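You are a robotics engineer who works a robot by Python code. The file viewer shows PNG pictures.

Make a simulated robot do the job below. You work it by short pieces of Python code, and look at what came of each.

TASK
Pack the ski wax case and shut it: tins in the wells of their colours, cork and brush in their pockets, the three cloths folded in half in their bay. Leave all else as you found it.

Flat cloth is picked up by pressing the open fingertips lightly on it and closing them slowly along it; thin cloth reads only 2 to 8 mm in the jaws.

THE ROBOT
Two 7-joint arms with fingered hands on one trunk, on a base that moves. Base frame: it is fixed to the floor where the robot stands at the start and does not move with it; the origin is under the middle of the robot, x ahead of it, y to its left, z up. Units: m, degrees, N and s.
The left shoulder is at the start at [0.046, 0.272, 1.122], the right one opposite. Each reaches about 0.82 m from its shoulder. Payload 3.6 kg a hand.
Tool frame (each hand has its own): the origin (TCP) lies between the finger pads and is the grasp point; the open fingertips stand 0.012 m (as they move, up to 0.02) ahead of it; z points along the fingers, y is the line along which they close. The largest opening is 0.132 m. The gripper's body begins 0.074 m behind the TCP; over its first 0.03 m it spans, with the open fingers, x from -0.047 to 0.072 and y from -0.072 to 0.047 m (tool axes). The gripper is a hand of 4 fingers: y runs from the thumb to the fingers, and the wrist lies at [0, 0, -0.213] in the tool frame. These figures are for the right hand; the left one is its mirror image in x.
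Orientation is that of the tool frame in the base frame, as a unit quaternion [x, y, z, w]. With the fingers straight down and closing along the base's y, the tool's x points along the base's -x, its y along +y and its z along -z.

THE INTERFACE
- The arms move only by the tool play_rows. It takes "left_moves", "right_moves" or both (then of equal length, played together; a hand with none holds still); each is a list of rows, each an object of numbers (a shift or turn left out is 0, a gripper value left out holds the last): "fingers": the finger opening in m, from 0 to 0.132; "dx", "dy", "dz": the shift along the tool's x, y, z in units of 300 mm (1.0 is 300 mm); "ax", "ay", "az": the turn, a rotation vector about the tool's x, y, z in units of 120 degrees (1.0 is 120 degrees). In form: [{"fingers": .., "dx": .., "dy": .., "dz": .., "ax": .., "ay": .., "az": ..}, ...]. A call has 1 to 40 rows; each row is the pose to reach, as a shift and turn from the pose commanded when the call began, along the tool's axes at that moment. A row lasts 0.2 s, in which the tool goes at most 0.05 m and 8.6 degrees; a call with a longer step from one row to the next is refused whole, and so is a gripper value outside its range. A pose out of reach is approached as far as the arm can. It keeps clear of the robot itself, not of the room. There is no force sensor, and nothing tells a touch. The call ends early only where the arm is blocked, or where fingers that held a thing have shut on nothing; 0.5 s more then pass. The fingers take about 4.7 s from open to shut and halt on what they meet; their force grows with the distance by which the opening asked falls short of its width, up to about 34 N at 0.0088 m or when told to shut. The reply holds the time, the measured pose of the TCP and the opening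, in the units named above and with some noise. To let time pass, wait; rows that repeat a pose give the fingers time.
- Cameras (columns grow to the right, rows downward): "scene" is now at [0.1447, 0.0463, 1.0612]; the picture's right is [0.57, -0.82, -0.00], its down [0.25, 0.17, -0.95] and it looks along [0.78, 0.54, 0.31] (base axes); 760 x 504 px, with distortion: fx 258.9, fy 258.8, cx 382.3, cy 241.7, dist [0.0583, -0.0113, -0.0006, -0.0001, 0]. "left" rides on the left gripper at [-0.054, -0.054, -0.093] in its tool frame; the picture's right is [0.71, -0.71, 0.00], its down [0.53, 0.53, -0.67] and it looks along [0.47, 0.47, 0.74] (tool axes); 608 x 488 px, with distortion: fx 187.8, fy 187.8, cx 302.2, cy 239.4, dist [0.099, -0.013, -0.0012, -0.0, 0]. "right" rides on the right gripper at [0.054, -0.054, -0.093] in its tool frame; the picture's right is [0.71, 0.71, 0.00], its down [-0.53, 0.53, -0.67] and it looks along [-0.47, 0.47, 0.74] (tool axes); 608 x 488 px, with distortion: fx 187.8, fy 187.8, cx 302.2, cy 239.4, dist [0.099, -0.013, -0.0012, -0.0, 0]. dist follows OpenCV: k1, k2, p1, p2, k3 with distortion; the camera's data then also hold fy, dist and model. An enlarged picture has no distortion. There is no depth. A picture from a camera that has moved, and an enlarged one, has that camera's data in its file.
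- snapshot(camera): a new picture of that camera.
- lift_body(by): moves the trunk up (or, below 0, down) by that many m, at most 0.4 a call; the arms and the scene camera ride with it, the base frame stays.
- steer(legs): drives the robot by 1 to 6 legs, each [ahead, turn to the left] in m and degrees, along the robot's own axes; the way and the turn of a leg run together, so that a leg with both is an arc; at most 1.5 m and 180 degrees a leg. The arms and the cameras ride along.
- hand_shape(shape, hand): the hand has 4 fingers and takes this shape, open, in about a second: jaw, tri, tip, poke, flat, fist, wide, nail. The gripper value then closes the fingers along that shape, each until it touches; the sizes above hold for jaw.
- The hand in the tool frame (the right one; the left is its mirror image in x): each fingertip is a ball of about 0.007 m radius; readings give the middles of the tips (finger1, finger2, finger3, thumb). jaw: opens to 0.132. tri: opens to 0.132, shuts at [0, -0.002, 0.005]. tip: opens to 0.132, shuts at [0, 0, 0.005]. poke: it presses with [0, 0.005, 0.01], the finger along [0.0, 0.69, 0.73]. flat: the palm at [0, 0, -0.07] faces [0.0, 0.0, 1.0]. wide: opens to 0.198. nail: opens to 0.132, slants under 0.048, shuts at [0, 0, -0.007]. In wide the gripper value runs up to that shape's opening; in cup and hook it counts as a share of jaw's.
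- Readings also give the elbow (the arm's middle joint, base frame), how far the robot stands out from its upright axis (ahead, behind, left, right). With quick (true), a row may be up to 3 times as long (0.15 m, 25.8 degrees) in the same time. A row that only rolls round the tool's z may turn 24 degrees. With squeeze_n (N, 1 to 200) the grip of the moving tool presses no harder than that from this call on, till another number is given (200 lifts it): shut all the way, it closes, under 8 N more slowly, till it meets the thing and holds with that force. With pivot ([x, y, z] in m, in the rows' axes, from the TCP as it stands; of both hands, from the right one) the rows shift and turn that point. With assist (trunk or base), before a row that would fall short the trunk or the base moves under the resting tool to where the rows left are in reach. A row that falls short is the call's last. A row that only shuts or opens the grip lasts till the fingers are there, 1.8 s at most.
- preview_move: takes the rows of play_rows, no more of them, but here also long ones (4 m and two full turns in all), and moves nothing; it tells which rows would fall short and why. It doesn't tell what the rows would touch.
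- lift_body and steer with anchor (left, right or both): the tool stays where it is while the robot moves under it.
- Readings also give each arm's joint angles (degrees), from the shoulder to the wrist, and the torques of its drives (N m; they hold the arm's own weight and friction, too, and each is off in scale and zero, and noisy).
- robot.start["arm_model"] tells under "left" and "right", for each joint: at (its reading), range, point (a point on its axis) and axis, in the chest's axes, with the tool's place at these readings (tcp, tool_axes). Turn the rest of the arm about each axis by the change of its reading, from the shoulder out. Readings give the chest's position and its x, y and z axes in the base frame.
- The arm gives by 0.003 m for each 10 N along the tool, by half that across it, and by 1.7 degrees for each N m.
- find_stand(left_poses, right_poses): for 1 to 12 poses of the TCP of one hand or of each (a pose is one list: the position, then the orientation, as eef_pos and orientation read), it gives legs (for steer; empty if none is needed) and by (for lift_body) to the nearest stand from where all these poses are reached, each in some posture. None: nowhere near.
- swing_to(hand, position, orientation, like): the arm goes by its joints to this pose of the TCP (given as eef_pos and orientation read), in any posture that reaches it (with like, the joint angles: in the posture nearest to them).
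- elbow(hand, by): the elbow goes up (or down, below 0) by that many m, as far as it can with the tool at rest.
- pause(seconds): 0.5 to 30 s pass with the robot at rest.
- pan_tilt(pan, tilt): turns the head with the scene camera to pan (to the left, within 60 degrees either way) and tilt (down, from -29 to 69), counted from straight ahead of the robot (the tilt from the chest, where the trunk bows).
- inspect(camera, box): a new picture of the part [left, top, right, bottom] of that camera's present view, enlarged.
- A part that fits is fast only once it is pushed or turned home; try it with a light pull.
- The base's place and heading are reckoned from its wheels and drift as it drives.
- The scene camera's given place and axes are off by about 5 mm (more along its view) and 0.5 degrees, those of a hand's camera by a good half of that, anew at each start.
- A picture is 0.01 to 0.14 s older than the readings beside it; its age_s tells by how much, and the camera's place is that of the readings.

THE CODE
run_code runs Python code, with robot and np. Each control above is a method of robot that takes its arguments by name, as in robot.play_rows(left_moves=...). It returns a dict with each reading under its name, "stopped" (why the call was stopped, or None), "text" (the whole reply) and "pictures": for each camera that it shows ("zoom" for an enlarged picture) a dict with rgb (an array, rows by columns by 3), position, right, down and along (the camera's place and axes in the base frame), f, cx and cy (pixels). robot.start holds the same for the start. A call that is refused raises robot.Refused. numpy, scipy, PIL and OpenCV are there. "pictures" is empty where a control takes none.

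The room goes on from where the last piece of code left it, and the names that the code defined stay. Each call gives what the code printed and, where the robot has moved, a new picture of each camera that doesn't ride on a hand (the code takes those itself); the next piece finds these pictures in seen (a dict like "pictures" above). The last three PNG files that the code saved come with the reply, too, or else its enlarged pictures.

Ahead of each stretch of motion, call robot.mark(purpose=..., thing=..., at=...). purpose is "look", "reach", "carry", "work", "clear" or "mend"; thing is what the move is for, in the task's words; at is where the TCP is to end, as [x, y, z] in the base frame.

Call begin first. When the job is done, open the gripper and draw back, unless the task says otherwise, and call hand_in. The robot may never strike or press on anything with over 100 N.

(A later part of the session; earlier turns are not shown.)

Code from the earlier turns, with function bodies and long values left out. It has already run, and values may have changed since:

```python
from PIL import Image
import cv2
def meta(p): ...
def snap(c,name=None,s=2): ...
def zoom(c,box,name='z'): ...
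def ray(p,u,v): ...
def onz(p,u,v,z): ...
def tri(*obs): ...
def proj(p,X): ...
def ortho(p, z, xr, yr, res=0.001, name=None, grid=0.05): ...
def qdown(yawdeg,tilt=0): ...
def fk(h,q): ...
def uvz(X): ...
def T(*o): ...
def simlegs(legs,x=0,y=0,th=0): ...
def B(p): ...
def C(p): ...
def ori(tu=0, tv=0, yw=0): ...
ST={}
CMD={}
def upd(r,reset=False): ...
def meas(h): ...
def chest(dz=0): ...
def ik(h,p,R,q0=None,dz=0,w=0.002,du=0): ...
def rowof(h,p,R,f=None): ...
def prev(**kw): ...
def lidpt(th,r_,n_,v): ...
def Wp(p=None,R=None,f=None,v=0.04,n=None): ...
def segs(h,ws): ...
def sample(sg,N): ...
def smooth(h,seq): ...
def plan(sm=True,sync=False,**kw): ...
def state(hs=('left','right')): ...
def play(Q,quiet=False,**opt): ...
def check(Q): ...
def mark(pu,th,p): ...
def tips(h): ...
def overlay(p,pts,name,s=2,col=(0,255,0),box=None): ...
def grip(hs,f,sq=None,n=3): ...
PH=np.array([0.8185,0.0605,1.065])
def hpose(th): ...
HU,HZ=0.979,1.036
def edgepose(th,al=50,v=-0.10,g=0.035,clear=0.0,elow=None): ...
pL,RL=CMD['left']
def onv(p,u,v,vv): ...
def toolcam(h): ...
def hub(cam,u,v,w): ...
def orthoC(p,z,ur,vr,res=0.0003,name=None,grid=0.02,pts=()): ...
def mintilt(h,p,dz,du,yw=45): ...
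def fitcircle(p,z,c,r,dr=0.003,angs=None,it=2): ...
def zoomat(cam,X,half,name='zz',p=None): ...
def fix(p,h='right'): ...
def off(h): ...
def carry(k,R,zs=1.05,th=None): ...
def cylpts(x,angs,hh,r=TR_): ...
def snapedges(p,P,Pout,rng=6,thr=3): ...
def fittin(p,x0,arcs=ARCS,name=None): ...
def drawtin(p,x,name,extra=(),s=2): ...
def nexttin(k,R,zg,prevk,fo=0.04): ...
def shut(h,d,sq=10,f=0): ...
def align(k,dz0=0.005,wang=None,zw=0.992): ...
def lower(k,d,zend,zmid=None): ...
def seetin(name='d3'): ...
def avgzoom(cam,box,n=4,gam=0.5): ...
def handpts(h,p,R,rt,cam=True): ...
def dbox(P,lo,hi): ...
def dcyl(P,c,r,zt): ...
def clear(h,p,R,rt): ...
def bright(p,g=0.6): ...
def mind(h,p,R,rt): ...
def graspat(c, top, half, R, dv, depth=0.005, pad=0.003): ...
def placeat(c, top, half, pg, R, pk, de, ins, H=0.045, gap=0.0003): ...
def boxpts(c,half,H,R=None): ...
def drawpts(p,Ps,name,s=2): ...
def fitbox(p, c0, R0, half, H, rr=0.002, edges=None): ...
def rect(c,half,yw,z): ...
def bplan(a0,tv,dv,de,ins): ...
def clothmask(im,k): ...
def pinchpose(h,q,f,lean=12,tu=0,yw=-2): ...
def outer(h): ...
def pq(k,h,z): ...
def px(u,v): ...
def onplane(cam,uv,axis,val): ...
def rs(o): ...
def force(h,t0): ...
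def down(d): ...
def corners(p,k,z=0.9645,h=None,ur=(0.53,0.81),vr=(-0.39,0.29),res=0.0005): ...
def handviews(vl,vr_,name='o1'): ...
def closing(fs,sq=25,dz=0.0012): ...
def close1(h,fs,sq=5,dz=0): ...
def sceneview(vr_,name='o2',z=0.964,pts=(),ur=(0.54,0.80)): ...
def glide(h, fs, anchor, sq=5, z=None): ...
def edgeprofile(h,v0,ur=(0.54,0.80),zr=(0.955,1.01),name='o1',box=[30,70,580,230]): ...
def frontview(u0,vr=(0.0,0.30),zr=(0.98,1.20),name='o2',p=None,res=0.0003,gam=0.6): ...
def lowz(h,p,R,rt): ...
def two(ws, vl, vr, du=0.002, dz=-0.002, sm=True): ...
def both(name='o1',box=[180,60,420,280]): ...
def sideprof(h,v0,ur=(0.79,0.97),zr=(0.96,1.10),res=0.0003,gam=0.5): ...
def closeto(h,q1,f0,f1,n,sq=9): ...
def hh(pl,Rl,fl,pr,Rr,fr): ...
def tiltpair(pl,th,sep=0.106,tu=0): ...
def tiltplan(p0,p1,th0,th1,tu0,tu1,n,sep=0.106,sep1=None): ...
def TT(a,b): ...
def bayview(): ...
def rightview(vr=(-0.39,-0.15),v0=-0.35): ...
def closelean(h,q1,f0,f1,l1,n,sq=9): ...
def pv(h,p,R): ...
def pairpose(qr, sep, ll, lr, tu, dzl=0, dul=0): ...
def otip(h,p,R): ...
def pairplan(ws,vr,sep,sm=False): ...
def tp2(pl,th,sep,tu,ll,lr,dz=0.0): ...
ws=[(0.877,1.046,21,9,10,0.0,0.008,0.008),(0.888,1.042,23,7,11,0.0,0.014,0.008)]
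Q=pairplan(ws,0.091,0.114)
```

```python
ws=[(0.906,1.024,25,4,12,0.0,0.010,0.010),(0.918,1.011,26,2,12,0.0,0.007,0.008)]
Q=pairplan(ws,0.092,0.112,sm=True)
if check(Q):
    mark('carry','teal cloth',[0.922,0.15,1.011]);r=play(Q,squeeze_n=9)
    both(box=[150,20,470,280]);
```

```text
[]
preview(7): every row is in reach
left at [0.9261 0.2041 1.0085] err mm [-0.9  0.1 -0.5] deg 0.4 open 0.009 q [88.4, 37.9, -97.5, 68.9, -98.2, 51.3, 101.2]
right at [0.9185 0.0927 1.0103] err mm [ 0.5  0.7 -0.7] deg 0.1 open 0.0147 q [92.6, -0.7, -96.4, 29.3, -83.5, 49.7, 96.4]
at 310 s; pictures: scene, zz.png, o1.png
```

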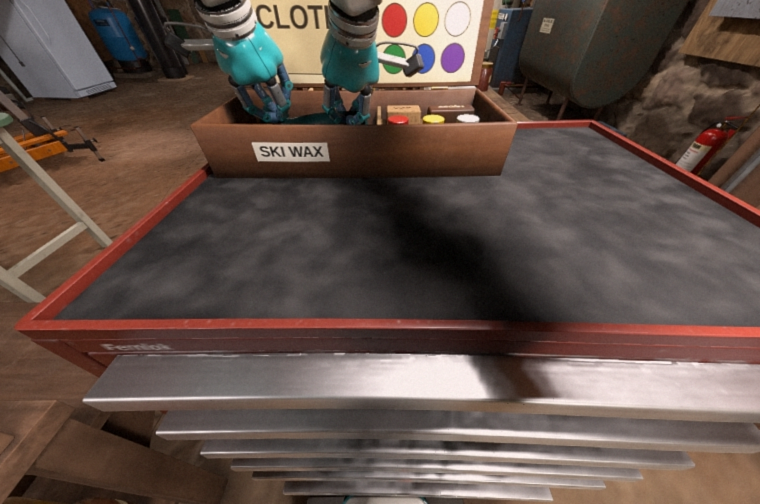

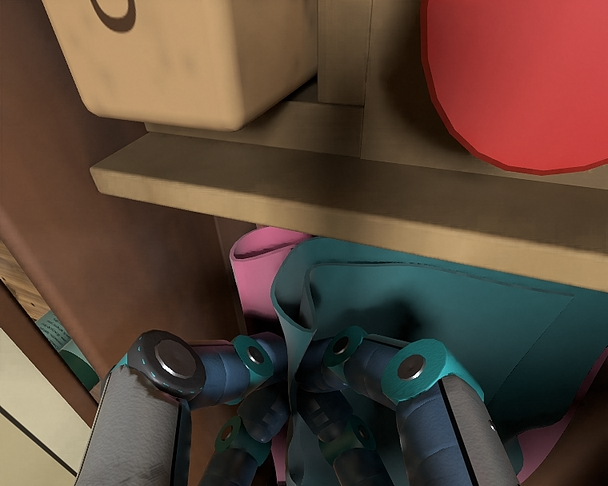

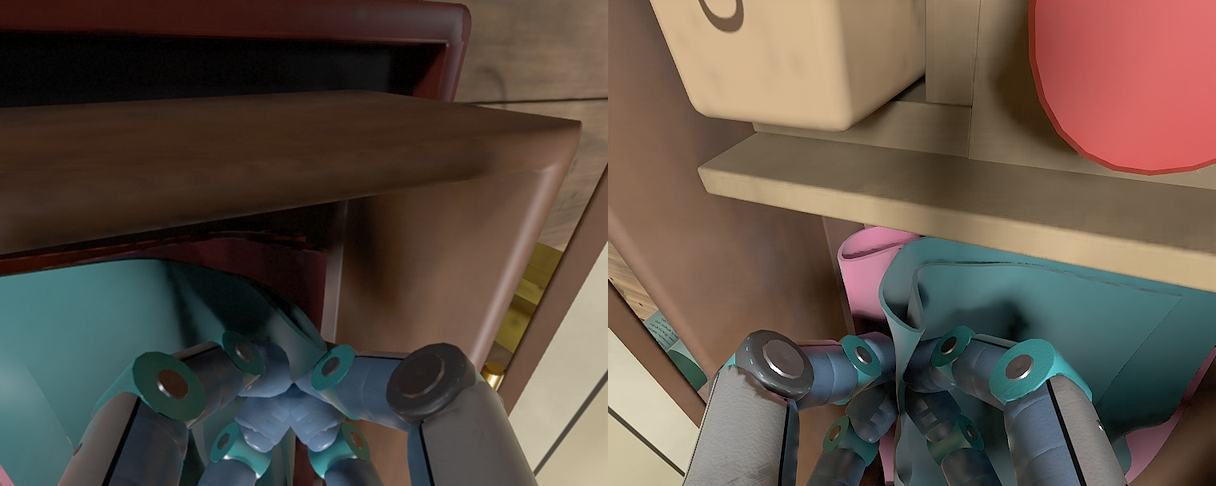

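```python
pl,Rl=CMD['left'];pr,Rr=CMD['right']
Q=plan(sync=True,left=[Wp([0.931,0.201,1.012],ori(26,-1,135),0.03,n=4),Wp([0.932,0.201,1.038],ori(26,-1,135),0.03,v=0.012),Wp([0.895,0.195,1.095],ori(18,-3,135),0.04,v=0.03)],
 right=[Wp([0.93,0.096,1.014],ori(28,13,45),0.03,n=4),Wp([0.932,0.096,1.04],ori(28,13,45),0.03,v=0.012),Wp([0.89,0.085,1.095],ori(22,11,45),0.04,v=0.03)])
print([(h,i,clear(h,q[0],q[1],max(q[2],0.004)/2+0.007)) for h in Q for i,q in enumerate(Q[h]) if clear(h,q[0],q[1],max(q[2],0.004)/2+0.007)])
if check(Q):
    mark('clear','teal cloth',[0.89,0.14,1.095]);r=play(Q);bayview()
```

```text
[]
preview(12): every row is in reach
left at [0.8937 0.1957 1.0946] err mm [-1.3  0.7 -0.4] deg 0.4 open 0.0395 q [96.4, 42.5, -93.5, 73.4, -85.3, 64.1, 96.2]
right at [0.89   0.0856 1.0947] err mm [ 0.   0.6 -0.3] deg 0.2 open 0.0402 q [102.1, 10.3, -94.2, 47.6, -80.8, 58.1, 103.8]
at 313 s; pictures: scene, zz.png, o2.png, o1.png
```

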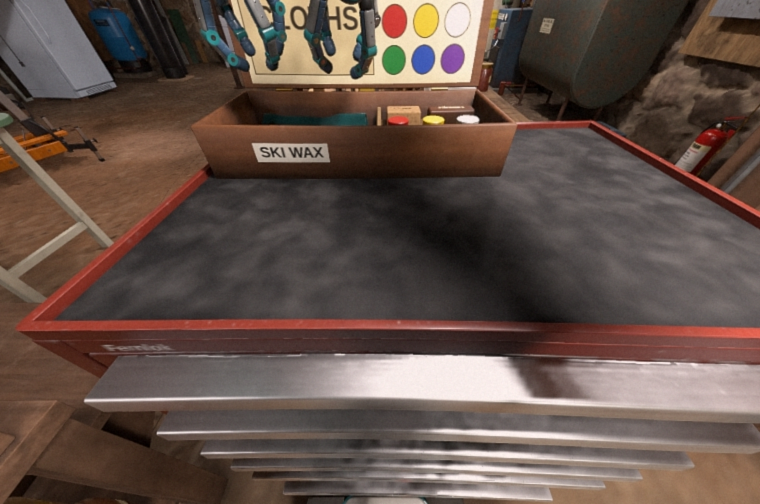

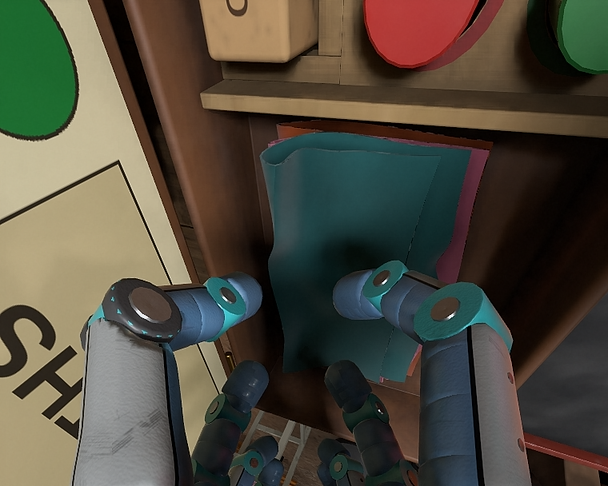

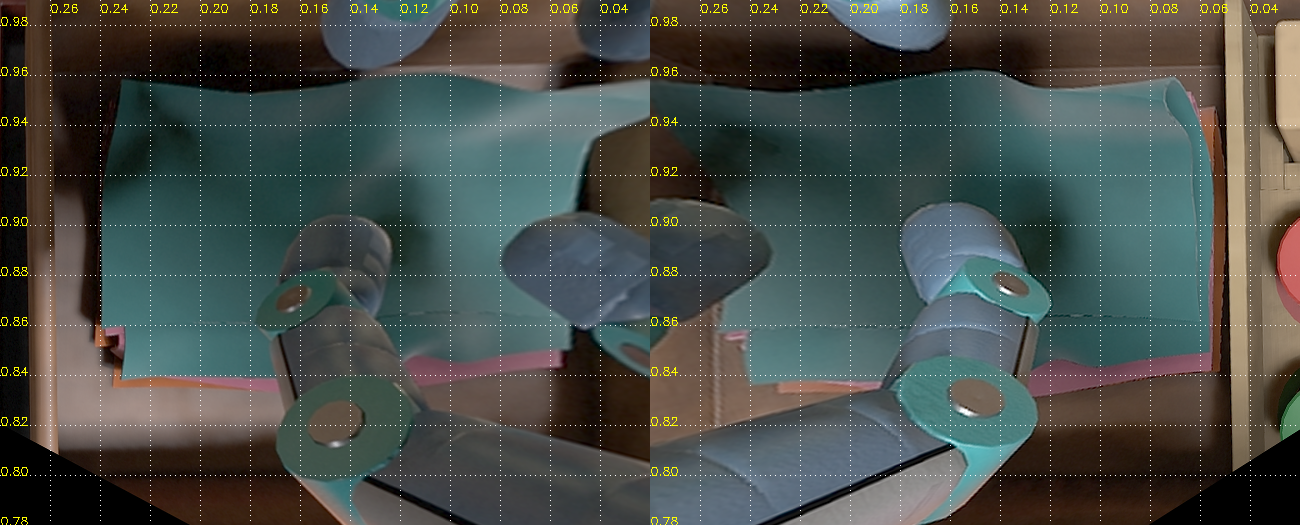

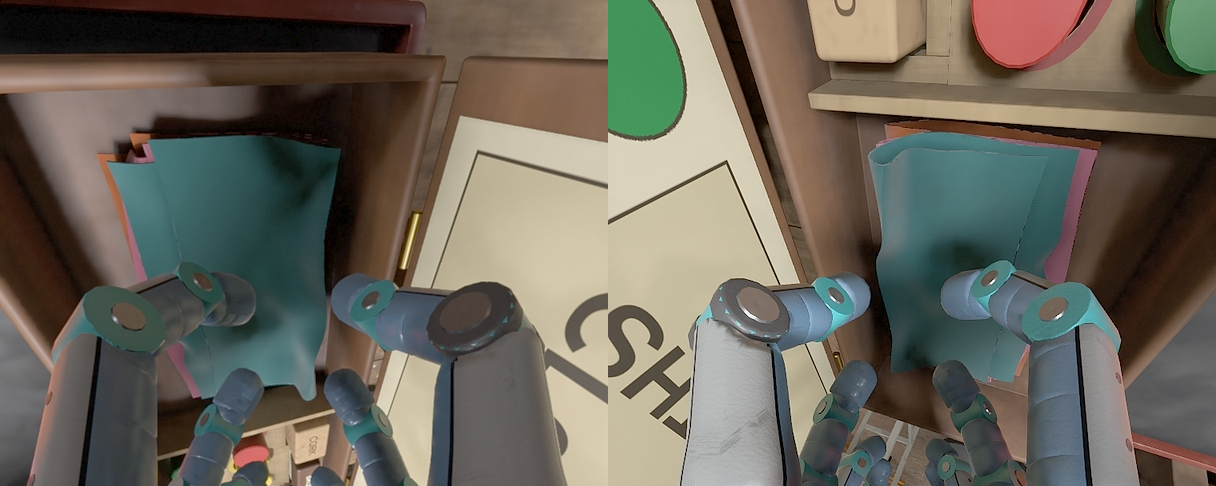

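```python
print({k:v for k,v in ST.items() if 'chest' in k})
a=robot.snapshot(camera='left')['pictures']['left'];b=robot.snapshot(camera='right')['pictures']['right']
Image.fromarray(np.hstack([a['rgb'],b['rgb']])).save('o1.png')
S=avgzoom('scene',[180,0,540,190],2,0.8)
```

```text
{'chest position': [0.2735, 0.0677, 1.2676], 'chest axes': [[0.9867, 0.1623, -0.0058], [-0.1623, 0.9867, -0.0001], [0.0057, 0.001, 1.0]]}
at 313 s; pictures: o1.png, zz.png
```

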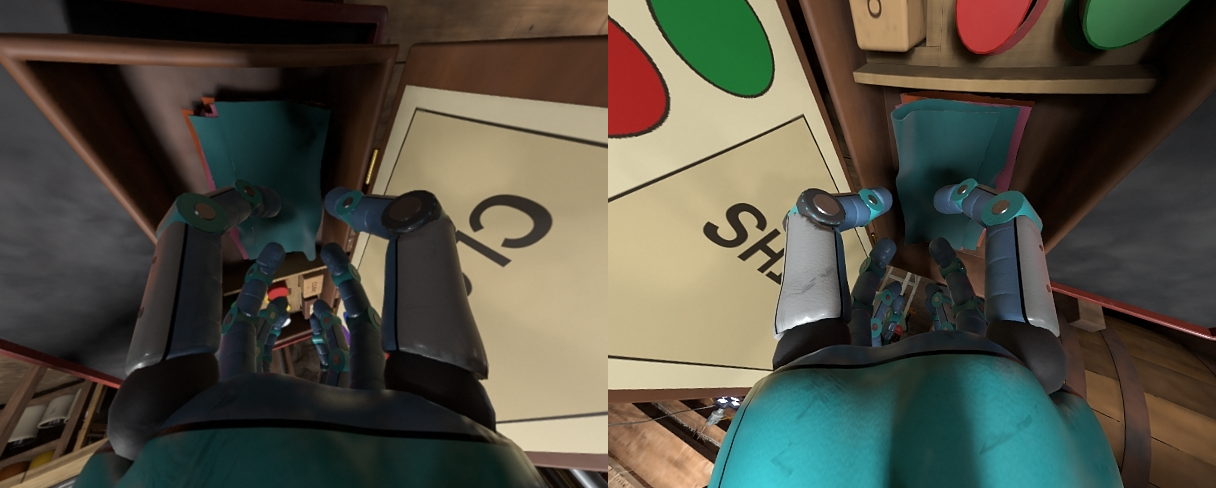

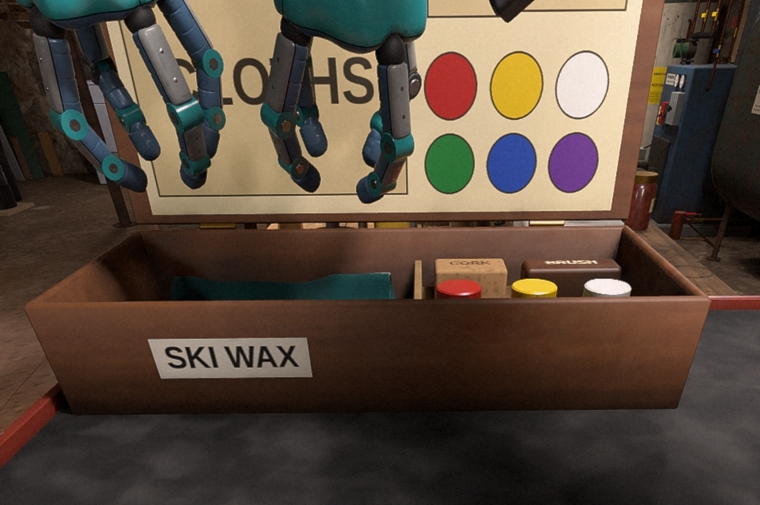

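```python
print(HU,HZ,PH,RL.as_rotvec())
def lidover(th,cams=('left','right'),name='o1',vr=(-0.1455,0.267)):
    out=[]
    for cam in cams:
        p=robot.snapshot(camera=cam)['pictures'][cam];p=fix(p,cam) if cam!='scene' else p
        g=np.ascontiguousarray(bright(p,0.7)['rgb']).copy();g=cv2.resize(g,None,fx=1.25,fy=1.25)
        P=[lidpt(th,0.187,0,v) for v in np.linspace(*vr,60)]+[lidpt(th,r_,0,v) for v in vr for r_ in np.linspace(0,0.187,25)]+[lidpt(th,0,0,v) for v in np.linspace(*vr,40)]
        P=B(np.array(P));ok=((P-p['position'])@p['along'])/np.linalg.norm(P-p['position'],axis=1)>0.42
        for x in proj(p,P[ok]): cv2.circle(g,(int(x[0]*1.25),int(x[1]*1.25)),1,(0,255,0),-1)
        out.append(g)
    H=max(o.shape[0] for o in out);Image.fromarray(np.hstack([np.pad(o,((0,H-o.shape[0]),(0,0),(0,0))) for o in out])).save(name+'.png')
lidover(98)
for th in (98,90,75,55,36):
    p,R=edgepose(th,50,-0.09);print(th,np.round(p,3),ik('right',p,R),pv('right',p,R))
for th in (36,20,0):
    p,R=hpose(th);print(th,np.round(p,3),ik('left',p,R),pv('left',p,R))
```

```text
0.979 1.036 [0.8185 0.0605 1.065 ] [-2.88176713  1.19366703 -0.25817369]
98 [ 1.006 -0.09   1.182] (array([ 106.,   30., -105.,   60., -107.,   46.,  114.]), np.float64(0.0), np.float64(0.0)) every row is in reach
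90 [ 0.99  -0.09   1.187] (array([ 108.,   32., -107.,   67., -108.,   47.,  119.]), np.float64(0.0), np.float64(0.0)) every row is in reach
75 [ 0.955 -0.09   1.194] (array([ 111.,   37., -106.,   79., -113.,   50.,  127.]), np.float64(0.0), np.float64(0.0)) every row is in reach
55 [ 0.905 -0.09   1.184] (array([ 113.,   41., -108.,   94., -119.,   54.,  138.]), np.float64(0.0), np.float64(0.0)) every row is in reach
36 [ 0.872 -0.09   1.148] (array([ 108.,   43., -105.,  103., -128.,   60.,  146.]), np.float64(0.0), np.float64(0.0)) every row is in reach
36 [0.868 0.06  1.153] (array([104.,  21., -88.,  50., -75.,  80.,  94.]), np.float64(0.0), np.float64(0.0)) left hand would fall short: row 1 (row 1: the arm would meet the other arm; short by 0.048 m and 3.0 degrees; no clear posture reaches the last pose from here; it does with the base 0.2 m ahead and 0.0 to the left; with assist the
20 [0.839 0.06  1.118] (array([102.,  26., -90.,  67., -78.,  73., 104.]), np.float64(0.0), np.float64(0.0)) left hand would fall short: row 1 (row 1: the arm would meet the other arm; short by 0.052 m and 3.0 degrees; the last pose is in reach with the trunk moved by -0.2 m; with assist the robot looks for a place from which the rows ar
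0 [0.819 0.06  1.065] (array([ 99.,  27., -93.,  74., -82.,  68., 110.]), np.float64(0.0), np.float64(0.0)) left hand would fall short: row 1 (row 1: the arm would meet the other arm; short by 0.057 m and 3.0 degrees; the last pose is in reach with the trunk moved by -0.25 m; with assist the robot looks for a place from which the rows a
at 313 s; pictures: scene, o1.png
```

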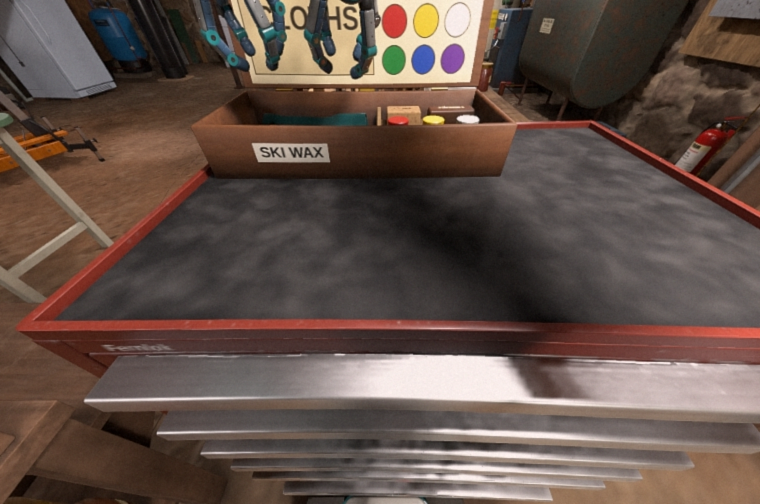

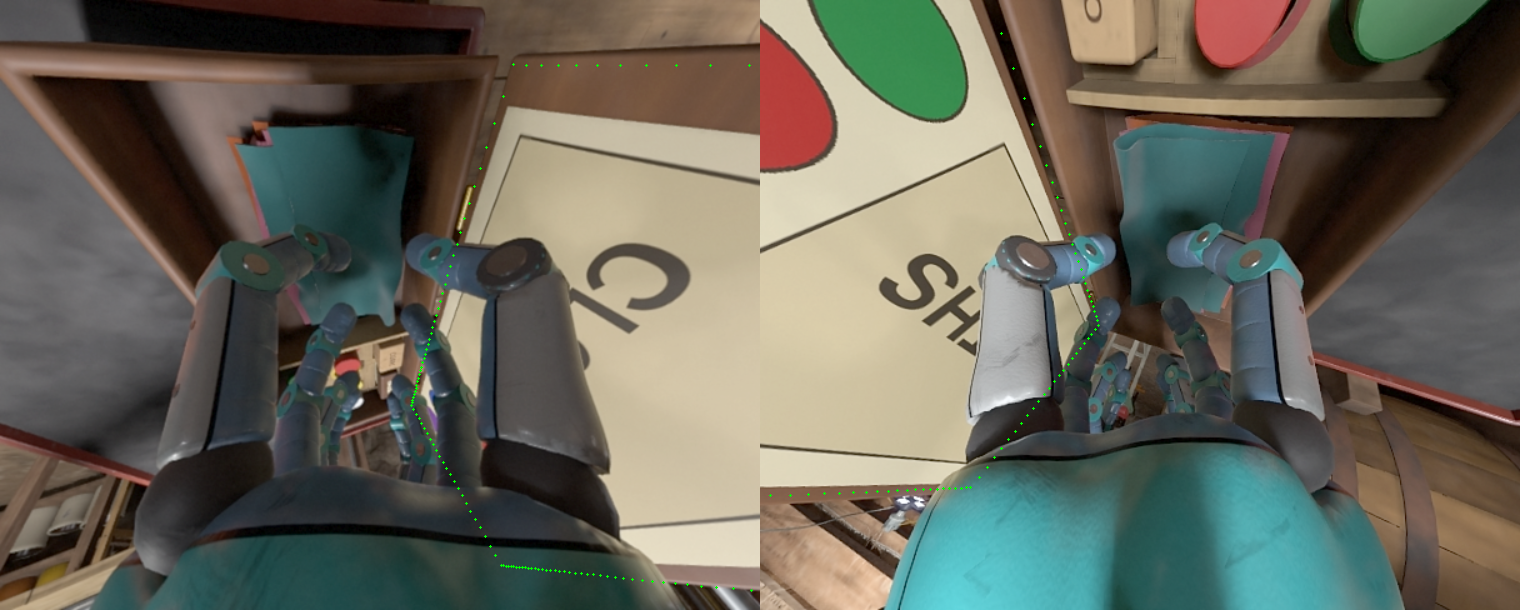

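```python
def edir(th): return lidpt(th,1,0,0)-lidpt(th,0,0,0)
def ndir(th): return lidpt(th,0,1,0)-lidpt(th,0,0,0)
def lidclear(h,p,R,rt,th,handle=True):
    P,rad=handpts(h,np.array(p),R,rt);d=P-lidpt(th,0,0,0);L=np.stack([d@edir(th),P[:,1],d@ndir(th)],1)
    return round(1000*(dbox(L,(0,-0.1455,0),(0.187,0.267,0.008))-rad).min(),1)
PE,RE=edgepose(98,50,-0.09,clear=0.009)
P1=PE+0.035*edir(98)-0.05*ndir(98);P2=PE+0.035*edir(98)
Q=plan(right=[Wp([0.89,0.0,1.16],ori(36,6,45),0.062,v=0.03),Wp(P1,RE,0.085,v=0.03),Wp(P2,RE,0.085,v=0.014)],left=[Wp([0.83,0.20,1.14],ori(13,-3,135),0.04,v=0.02),Wp([0.765,0.17,1.19],ori(9,-3,135),0.04,v=0.02)])
print([lidclear('right',q[0],q[1],q[2]/2+0.007,98) for q in Q['right']],min(hh(*a,*b) for a,b in zip(Q['left'],Q['right'])))
if check(Q):
    mark('reach','case lid',PE);r=play(Q,squeeze_n=12);print(np.round(tips('right'),4).tolist());lidover(98,('right','left'))
```

```text
[np.float64(66.2), np.float64(67.9), np.float64(70.5), np.float64(72.6), np.float64(70.8), np.float64(62.1), np.float64(50.1), np.float64(38.3), np.float64(28.7), np.float64(22.7), np.float64(17.1), np.float64(16.0), np.float64(13.4), np.float64(10.0)] 28.4
preview(14): every row is in reach
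right at [ 1.0016 -0.0893  1.2172] err mm [-0.2  0.7 -0.4] deg 0.3 open 0.0842 q [110.0, 31.2, -106.2, 61.3, -101.5, 46.9, 111.4]
left at [0.764  0.1701 1.19  ] err mm [-1.   0.1 -0. ] deg 0.2 open 0.0397 q [107.5, 53.0, -88.0, 97.2, -73.7, 78.0, 109.5]
[[0.983, -0.1242, 1.1868], [0.9825, -0.0543, 1.1877], [1.0284, -0.0551, 1.2401], [1.028, -0.1235, 1.2402]]
at 316 s; pictures: scene, o1.png
```

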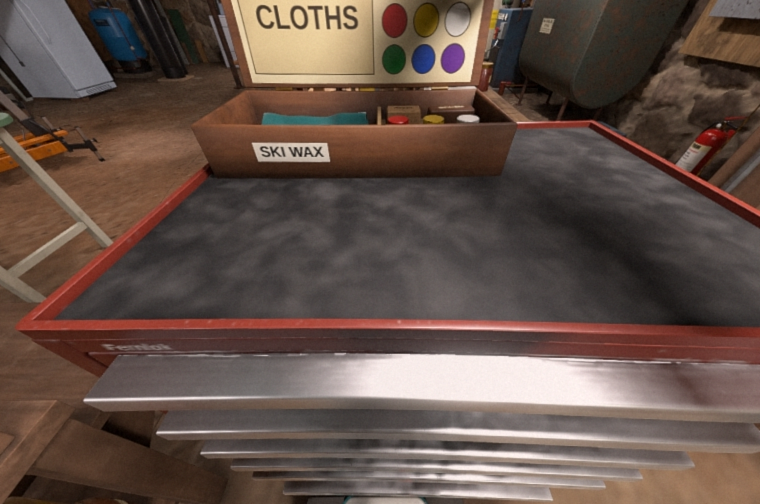

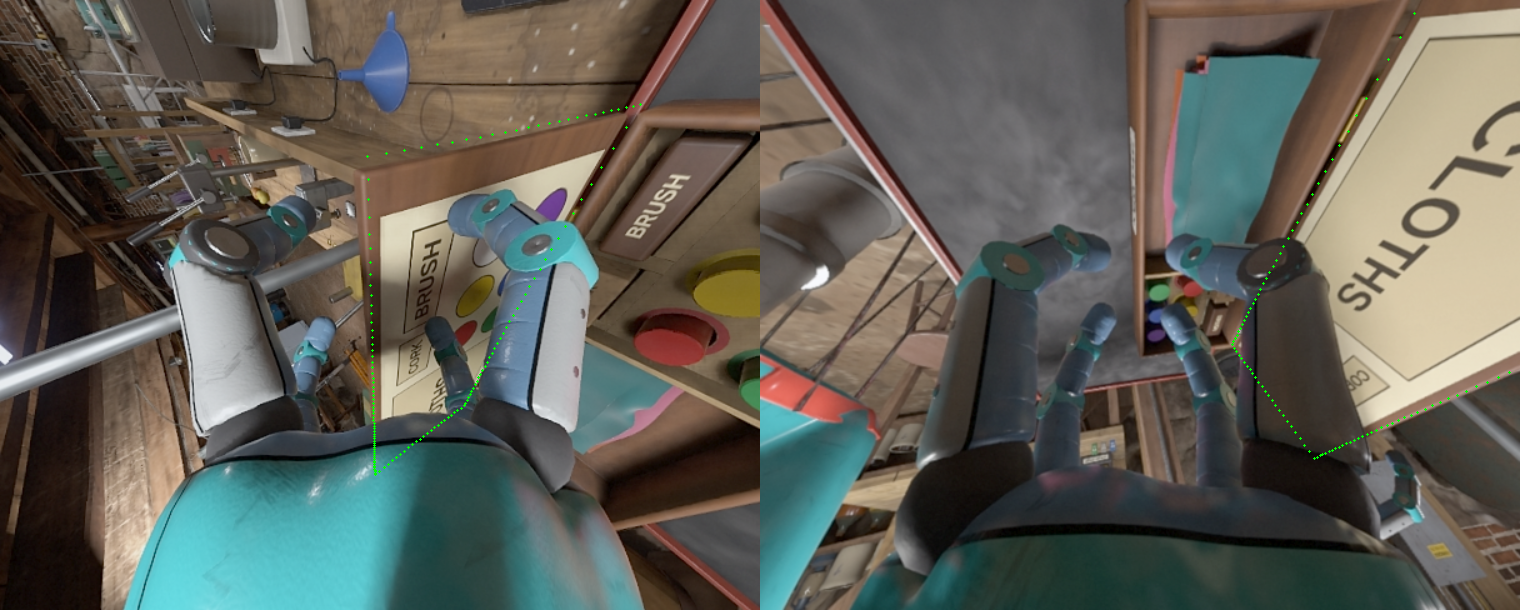

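```python
Lz=avgzoom('left',[295,205,400,295],3,0.8);Image.fromarray(Lz['rgb']).save('o2.png')
seq=[(P2+(PE-P2)*s,RE,0.085) for s in (0.2,0.5,0.8,1.0)]
ths=[97,95.5,93.5,91,88,85,81.5,77.5,73,68,63,58,53,48,44,40.5,38,36.5,36]
for th in ths:
    seq.append((*edgepose(th,50,-0.09,clear=float(np.interp(th,[80,92],[0,0.009]))),0.085))
print([lidclear('right',q[0],q[1],0.0495,th) for q,th in zip(seq,[98]*4+ths)],min(hh(*CMD['left'],0.04,*q) for q in seq),[lidclear('left',*CMD['left'],0.027,th) for th in (70,50,36)])
Q={'right':seq}
if check(Q):
    mark('work','case lid',seq[-1][0]);r=play(Q,squeeze_n=12);print(np.round(tips('right'),4).tolist());lidover(36,('right','left'))
```

```text
[np.float64(10.0), np.float64(5.1), np.float64(-3.0), np.float64(-8.2), np.float64(-7.0), np.float64(-5.5), np.float64(-3.7), np.float64(-0.7), np.float64(3.6), np.float64(4.8), np.float64(2.1), np.float64(1.0), np.float64(1.0), np.float64(1.0), np.float64(1.0), np.float64(1.0), np.float64(1.0), np.float64(1.0), np.float64(1.0), np.float64(1.0), np.float64(1.0), np.float64(1.0), np.float64(0.9)] 162.7 [np.float64(111.1), np.float64(62.0), np.float64(52.0)]
preview(23): every row is in reach
right at [ 0.8718 -0.0897  1.1472] err mm [ 0.2  0.3 -0.5] deg 0.2 open 0.0845 q [113.9, 40.9, -112.7, 102.7, -126.0, 55.2, 150.9]
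[[0.8531, -0.1247, 1.1169], [0.8528, -0.0548, 1.1176], [0.8986, -0.0556, 1.17], [0.8981, -0.1239, 1.1703]]
at 321 s; pictures: scene, zz.png, o2.png, o1.png
```

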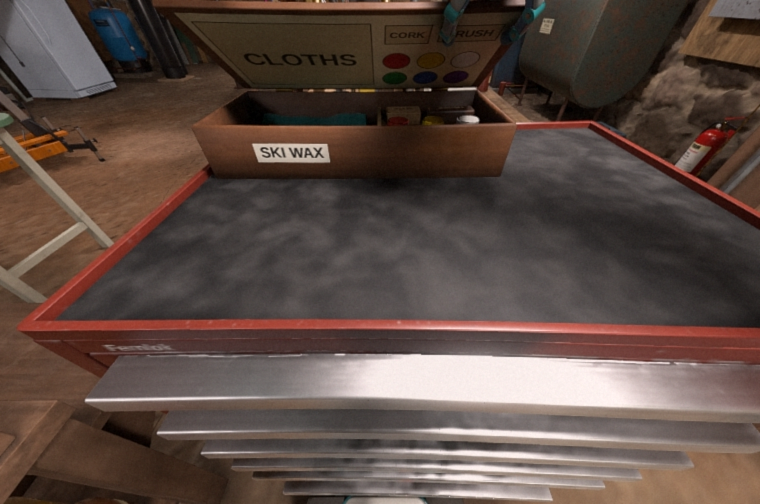

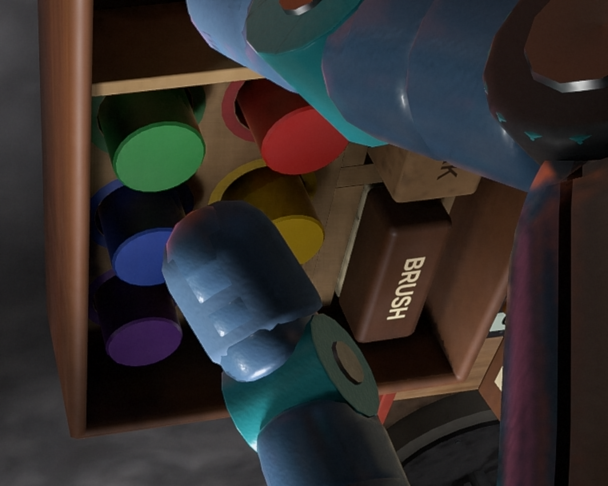

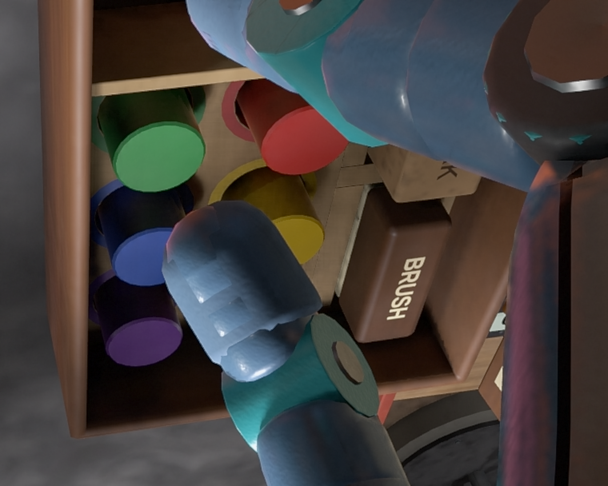

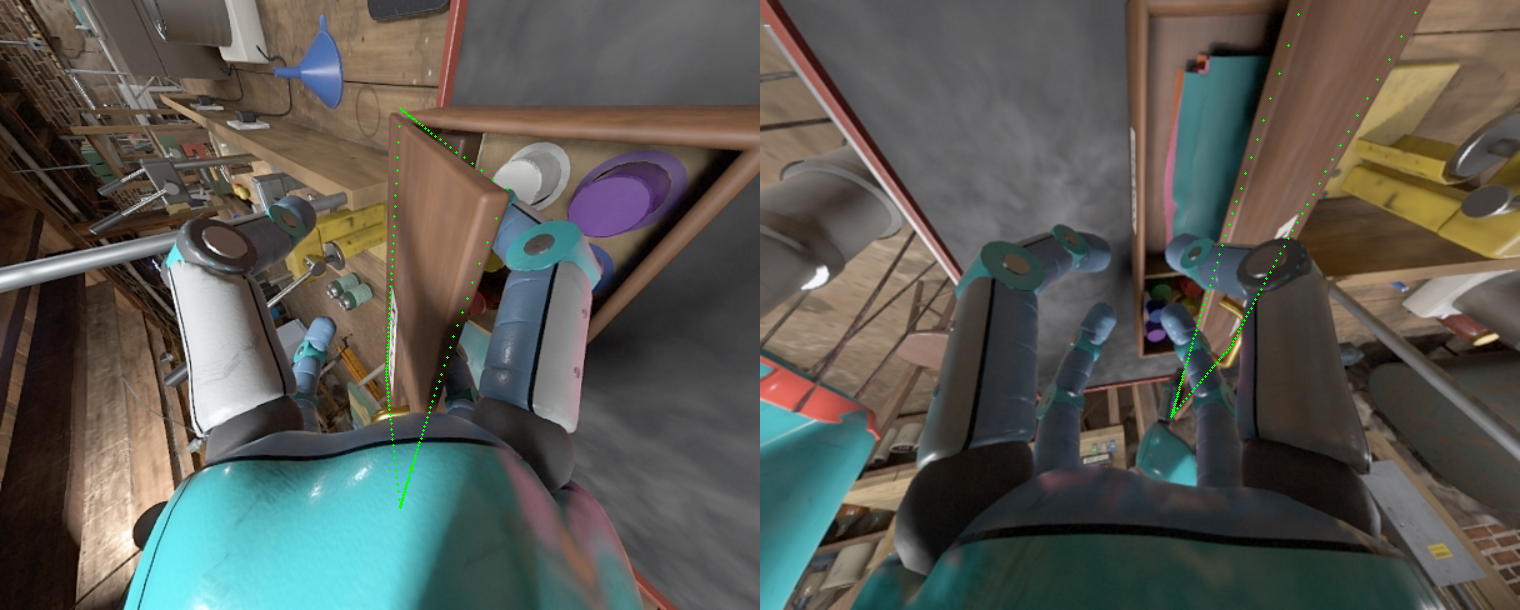

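```python
ph_,Rh=hpose(35);ph_=ph_+[-0.003,-0.002,0]
hov=ph_-Rh.apply([0,0,0.028])
Q=plan(left=[Wp([0.83,0.095,1.2],Rh,0.04,v=0.025),Wp(hov,Rh,0.04,v=0.016)])
print([lidclear('left',q[0],q[1],0.027,35) for q in Q['left']],min(hh(*q,*CMD['right'],0.085) for q in Q['left']),hh(ph_,Rh,0.04,*CMD['right'],0.085))
def barover(th,du=0,dv=0,cam='left',box=[200,110,400,290],name='o1'):
    p=fix(avgzoom(cam,box,2,0.8),cam);g=np.ascontiguousarray(p['rgb']).copy();c=lidpt(th,HU-0.8195,1.068-HZ,0.0605)+[du,dv,0]
    for x in proj(p,B(np.array([c+[0,s,0] for s in np.linspace(-0.04,0.04,9)]))): cv2.circle(g,(int(x[0]),int(x[1])),2,(0,255,0),-1)
    Image.fromarray(g).save(name+'.png');return p
if check(Q):
    mark('reach','case lid handle',ph_);r=play(Q,squeeze_n=12);Lz=barover(35,-0.003,-0.002);Rz=barover(35,-0.005,-0.006,'right',[230,260,370,400],'o2')
```

```text
[np.float64(49.6), np.float64(43.3), np.float64(37.9), np.float64(37.0), np.float64(39.5), np.float64(33.0), np.float64(25.5), np.float64(18.8), np.float64(15.5), np.float64(14.9)] 54.6 51.2
preview(10): every row is in reach
left at [0.8581 0.0602 1.1774] err mm [-0.2  0.2 -0.9] deg 0.2 open 0.0397 q [106.6, 23.2, -87.6, 53.6, -73.1, 81.6, 95.8]
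at 323 s; pictures: scene, o1.png, zz.png, o2.png
```

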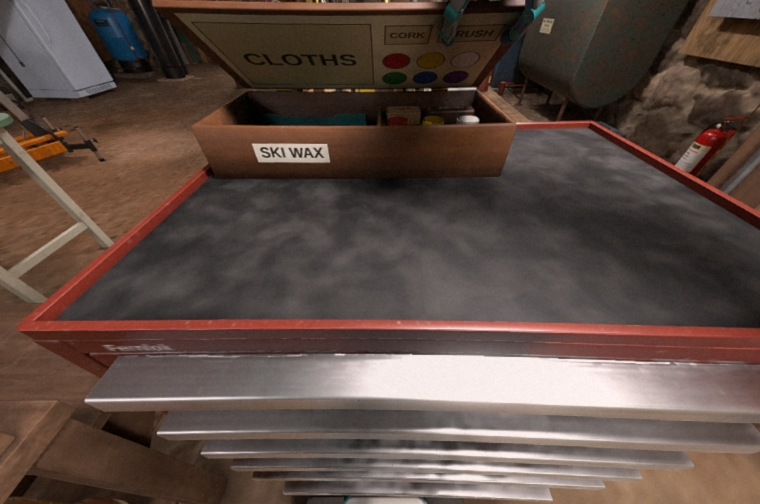

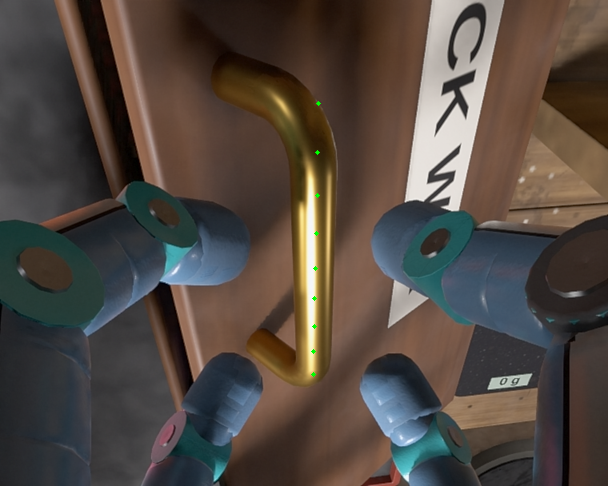

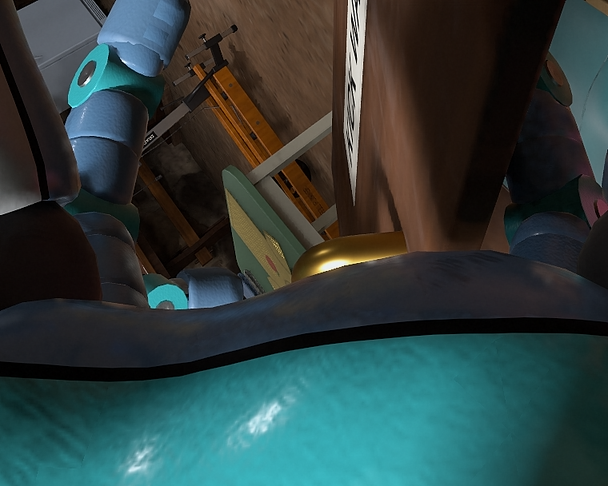

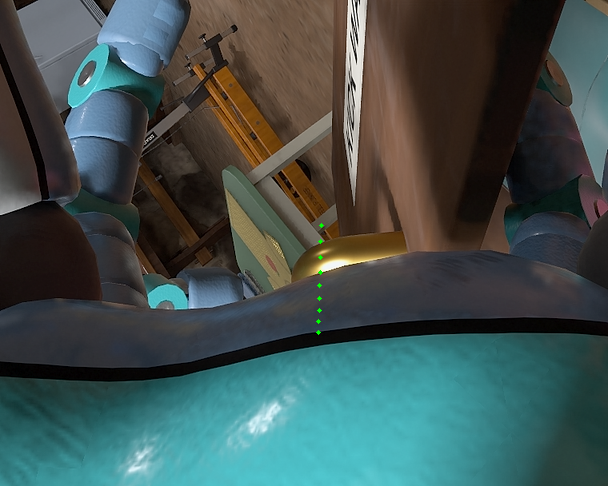

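```python
ph_=ph_+[-0.0005,0,0]
Q=plan(left=[Wp(ph_,Rh,0.036,v=0.01)]);Q['left']+=[(ph_,Rh,f) for f in (0.028,0.02,0.012,0.004,0.0,0.0)]
print([lidclear('left',q[0],q[1],max(q[2],0.012)/2+0.007,35) for q in Q['left']])
r=play(Q,squeeze_n=12);print(np.round(tips('left'),4).tolist(),ST['left_fingertips']);Lz=barover(35,-0.0035,-0.002)
```

```text
[np.float64(13.1), np.float64(8.3), np.float64(1.8), np.float64(-3.0), np.float64(-4.6), np.float64(-2.6), np.float64(-0.5), np.float64(1.6), np.float64(1.6), np.float64(1.6), np.float64(1.6)]
left at [0.8637 0.0589 1.1474] err mm [ 1.5  0.4 -3.3] deg 0.2 open 0.0138 q [104.1, 22.1, -88.7, 53.5, -74.4, 78.9, 96.1]
[[0.8594, 0.0626, 1.1451], [0.8601, 0.0545, 1.1449], [0.8679, 0.0547, 1.1463], [0.8697, 0.065, 1.1463]] [[-0.006, 0.0005, 0.0014], [0.0002, 0.0058, 0.0021], [0.0057, 0.0001, 0.002], [-0.0003, -0.0085, 0.0017]]
at 327 s; pictures: scene, zz.png, o1.png
```

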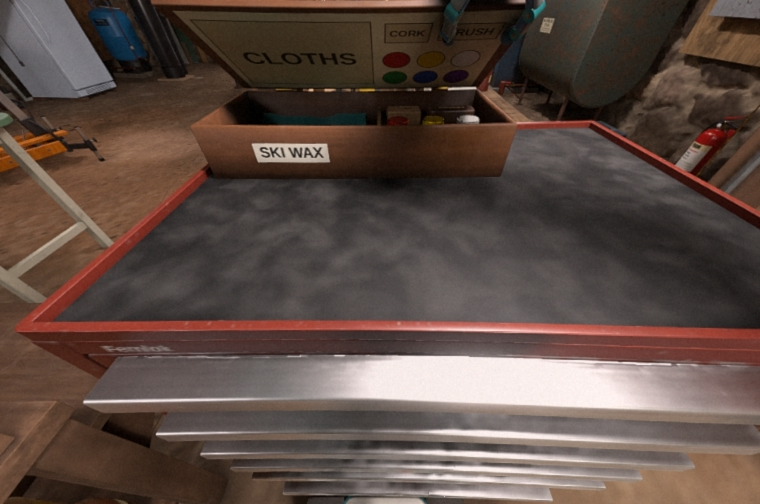

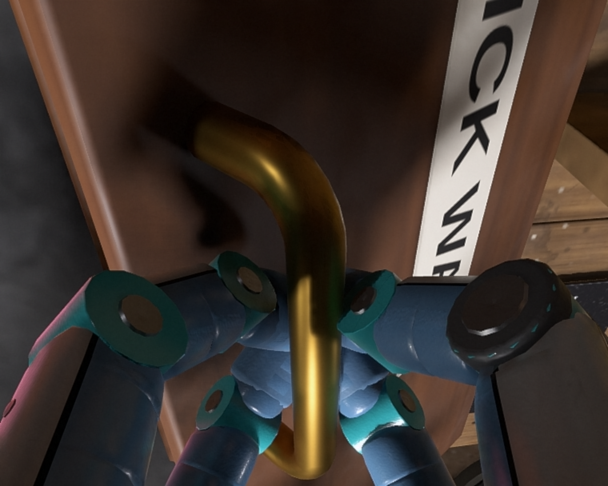

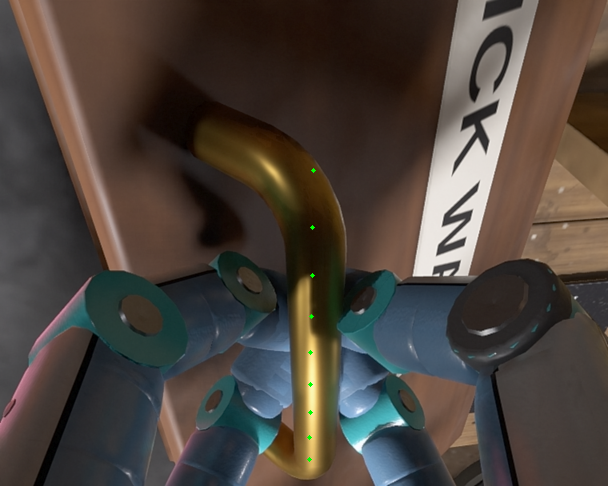

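```python
pr,Rr=CMD['right'];offH=CMD['left'][0]-hpose(35)[0];print(offH)
Qr=plan(right=[Wp(pr-0.004*ndir(35)+0.012*edir(35),Rr,0.085,v=0.008),Wp(pr-0.005*ndir(35)+0.07*edir(35),Rr,0.085,v=0.02),Wp([0.74,-0.17,1.19],ori(35,0,45),0.085,v=0.025)])['right']
print([lidclear('right',q[0],q[1],0.0495,35) for q in Qr])
k=next(i for i,q in enumerate(Qr) if lidclear('right',q[0],q[1],0.0495,30)>15)
ths=[35]*(k+1)+[34,32,29,25.5,22,18.5,15,11.5,8.5,6,4,2.5,1.2,0.3,0]
Ql=[(hpose(t)[0]+offH,hpose(t)[1],0.0) for t in ths];Qr=Qr+[Qr[-1]]*(len(Ql)-len(Qr))
print(k,len(Ql),[lidclear('right',q[0],q[1],0.0495,t) for q,t in zip(Qr,ths)],min(hh(*a[:2],0.012,*b) for a,b in zip(Ql,Qr)))
Q=dict(left=Ql,right=Qr)
if check(Q):
    mark('work','case lid',Ql[-1][0]);r=play(Q,squeeze_n=12);Lz=barover(0,-0.0035,-0.002);S=avgzoom('scene',[180,20,540,200],2,0.8)
```

```text
[-0.0035 -0.002   0.    ]
[np.float64(-1.5), np.float64(0.6), np.float64(2.2), np.float64(3.0), np.float64(16.9), np.float64(34.9), np.float64(51.9), np.float64(56.7), np.float64(64.5), np.float64(71.7), np.float64(74.4)]
5 21 [np.float64(-1.5), np.float64(0.6), np.float64(2.2), np.float64(3.0), np.float64(16.9), np.float64(34.9), np.float64(51.9), np.float64(61.8), np.float64(72.7), np.float64(83.8), np.float64(92.7), np.float64(101.1), np.float64(106.4), np.float64(111.7), np.float64(117.3), np.float64(122.7), np.float64(127.4), np.float64(131.1), np.float64(134.4), np.float64(136.8), np.float64(137.6)] 52.1
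preview(21): every row is in reach
left at [0.8155 0.0594 1.0634] err mm [ 0.4  0.9 -1.6] deg 0.5 open 0.0082 q [100.1, 26.9, -95.0, 74.9, -81.0, 67.1, 111.8]
right at [ 0.7404 -0.1698  1.1889] err mm [ 0.4  0.2 -1.1] deg 0.4 open 0.0842 q [126.2, 64.4, -112.7, 128.0, -103.4, 58.4, 137.9]
at 331 s; pictures: scene, o1.png, zz.png
```

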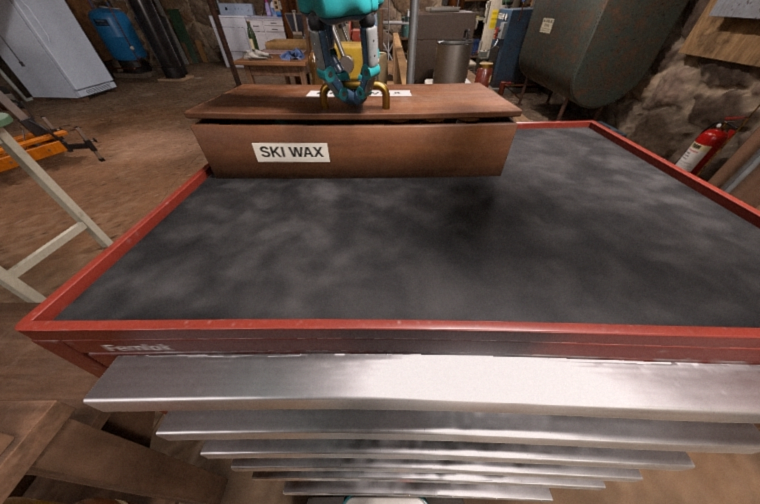

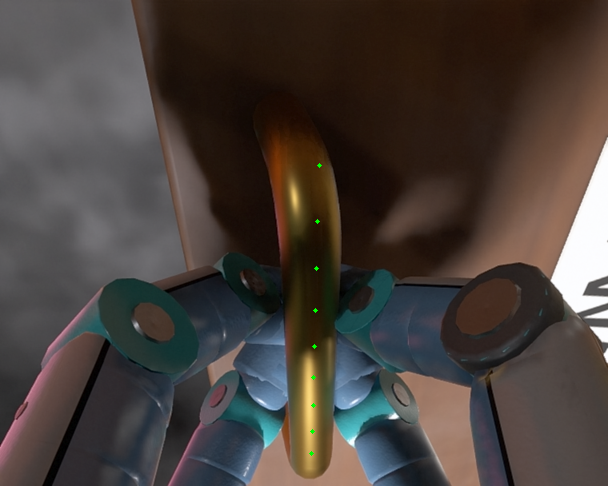

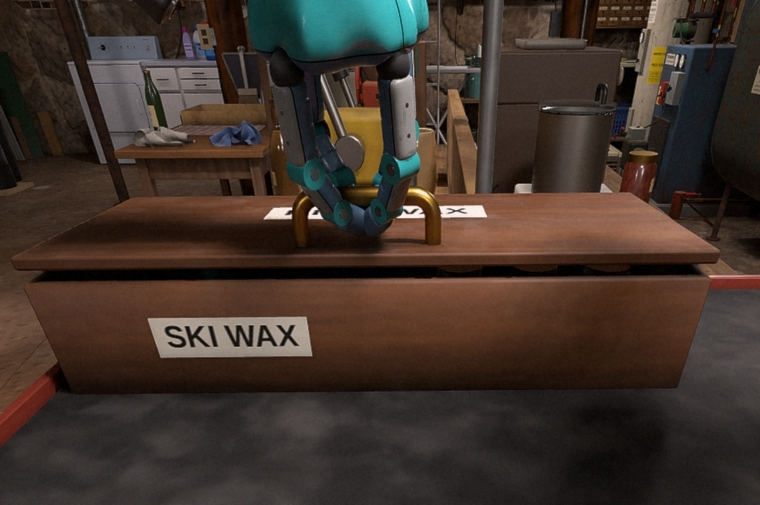

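```python
pl,Rl=CMD['left'];pe=pl+[-0.0008,0,-0.0075]
mark('work','case lid',pe)
r=play(plan(sm=False,left=[Wp(pe,Rl,n=3)]),squeeze_n=12);print(np.round(tips('left'),4).tolist());S=avgzoom('scene',[180,60,540,200],2,0.8)
```

```text
left at [0.8136 0.0582 1.0565] err mm [-0.7 -0.3 -1. ] deg 0.4 open 0.0056 q [99.6, 26.5, -95.3, 75.1, -81.5, 66.5, 112.2]
[[0.8092, 0.0631, 1.0514], [0.8087, 0.0515, 1.0518], [0.8187, 0.0536, 1.0523], [0.8205, 0.0642, 1.0533]]
at 332 s; pictures: scene, zz.png
```

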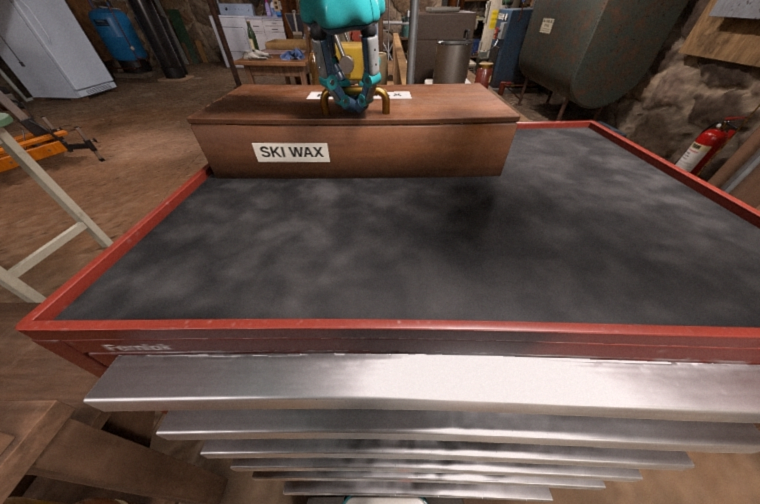

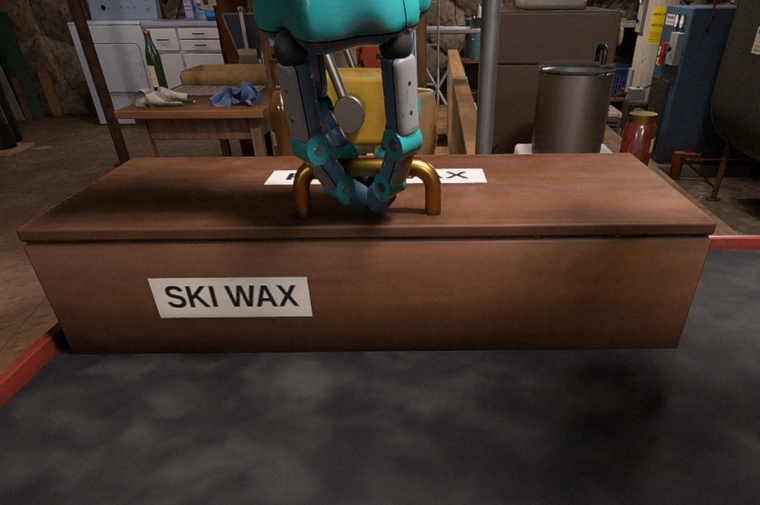

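```python
pl,Rl=CMD['left']
Q=plan(left=[Wp(pl+[0,0,0.002],Rl,0.018,n=3),Wp(pl+[-0.0005,0,0.007],Rl,0.038,n=4),Wp(pl+[-0.006,0,0.045],Rl,0.048,v=0.015),Wp([0.72,0.2,1.19],ori(20,-5,135),0.08,v=0.028)])
print([lidclear('left',q[0],q[1],max(q[2],0.004)/2+0.007,0) for q in Q['left']])
if check(Q):
    mark('clear','case lid',Q['left'][-1][0]);r=play(Q);S=avgzoom('scene',[180,60,540,200],3,0.8)
    a=robot.snapshot(camera='left')['pictures']['left'];b=robot.snapshot(camera='right')['pictures']['right'];Image.fromarray(np.hstack([a['rgb'],b['rgb']])).save('o1.png')
```

```text
[np.float64(0.3), np.float64(0.6), np.float64(0.8), np.float64(1.1), np.float64(1.6), np.float64(2.4), np.float64(3.2), np.float64(5.9), np.float64(13.9), np.float64(26.5), np.float64(40.5), np.float64(54.9), np.float64(70.6), np.float64(87.1), np.float64(102.1), np.float64(116.6), np.float64(131.9), np.float64(143.7), np.float64(147.7)]
preview(19): every row is in reach
left at [0.719  0.1997 1.1903] err mm [-1.  -0.3  0.3] deg 0.3 open 0.0786 q [111.7, 65.9, -92.4, 120.2, -84.4, 68.2, 122.2]
at 337 s; pictures: scene, zz.png, o1.png
```

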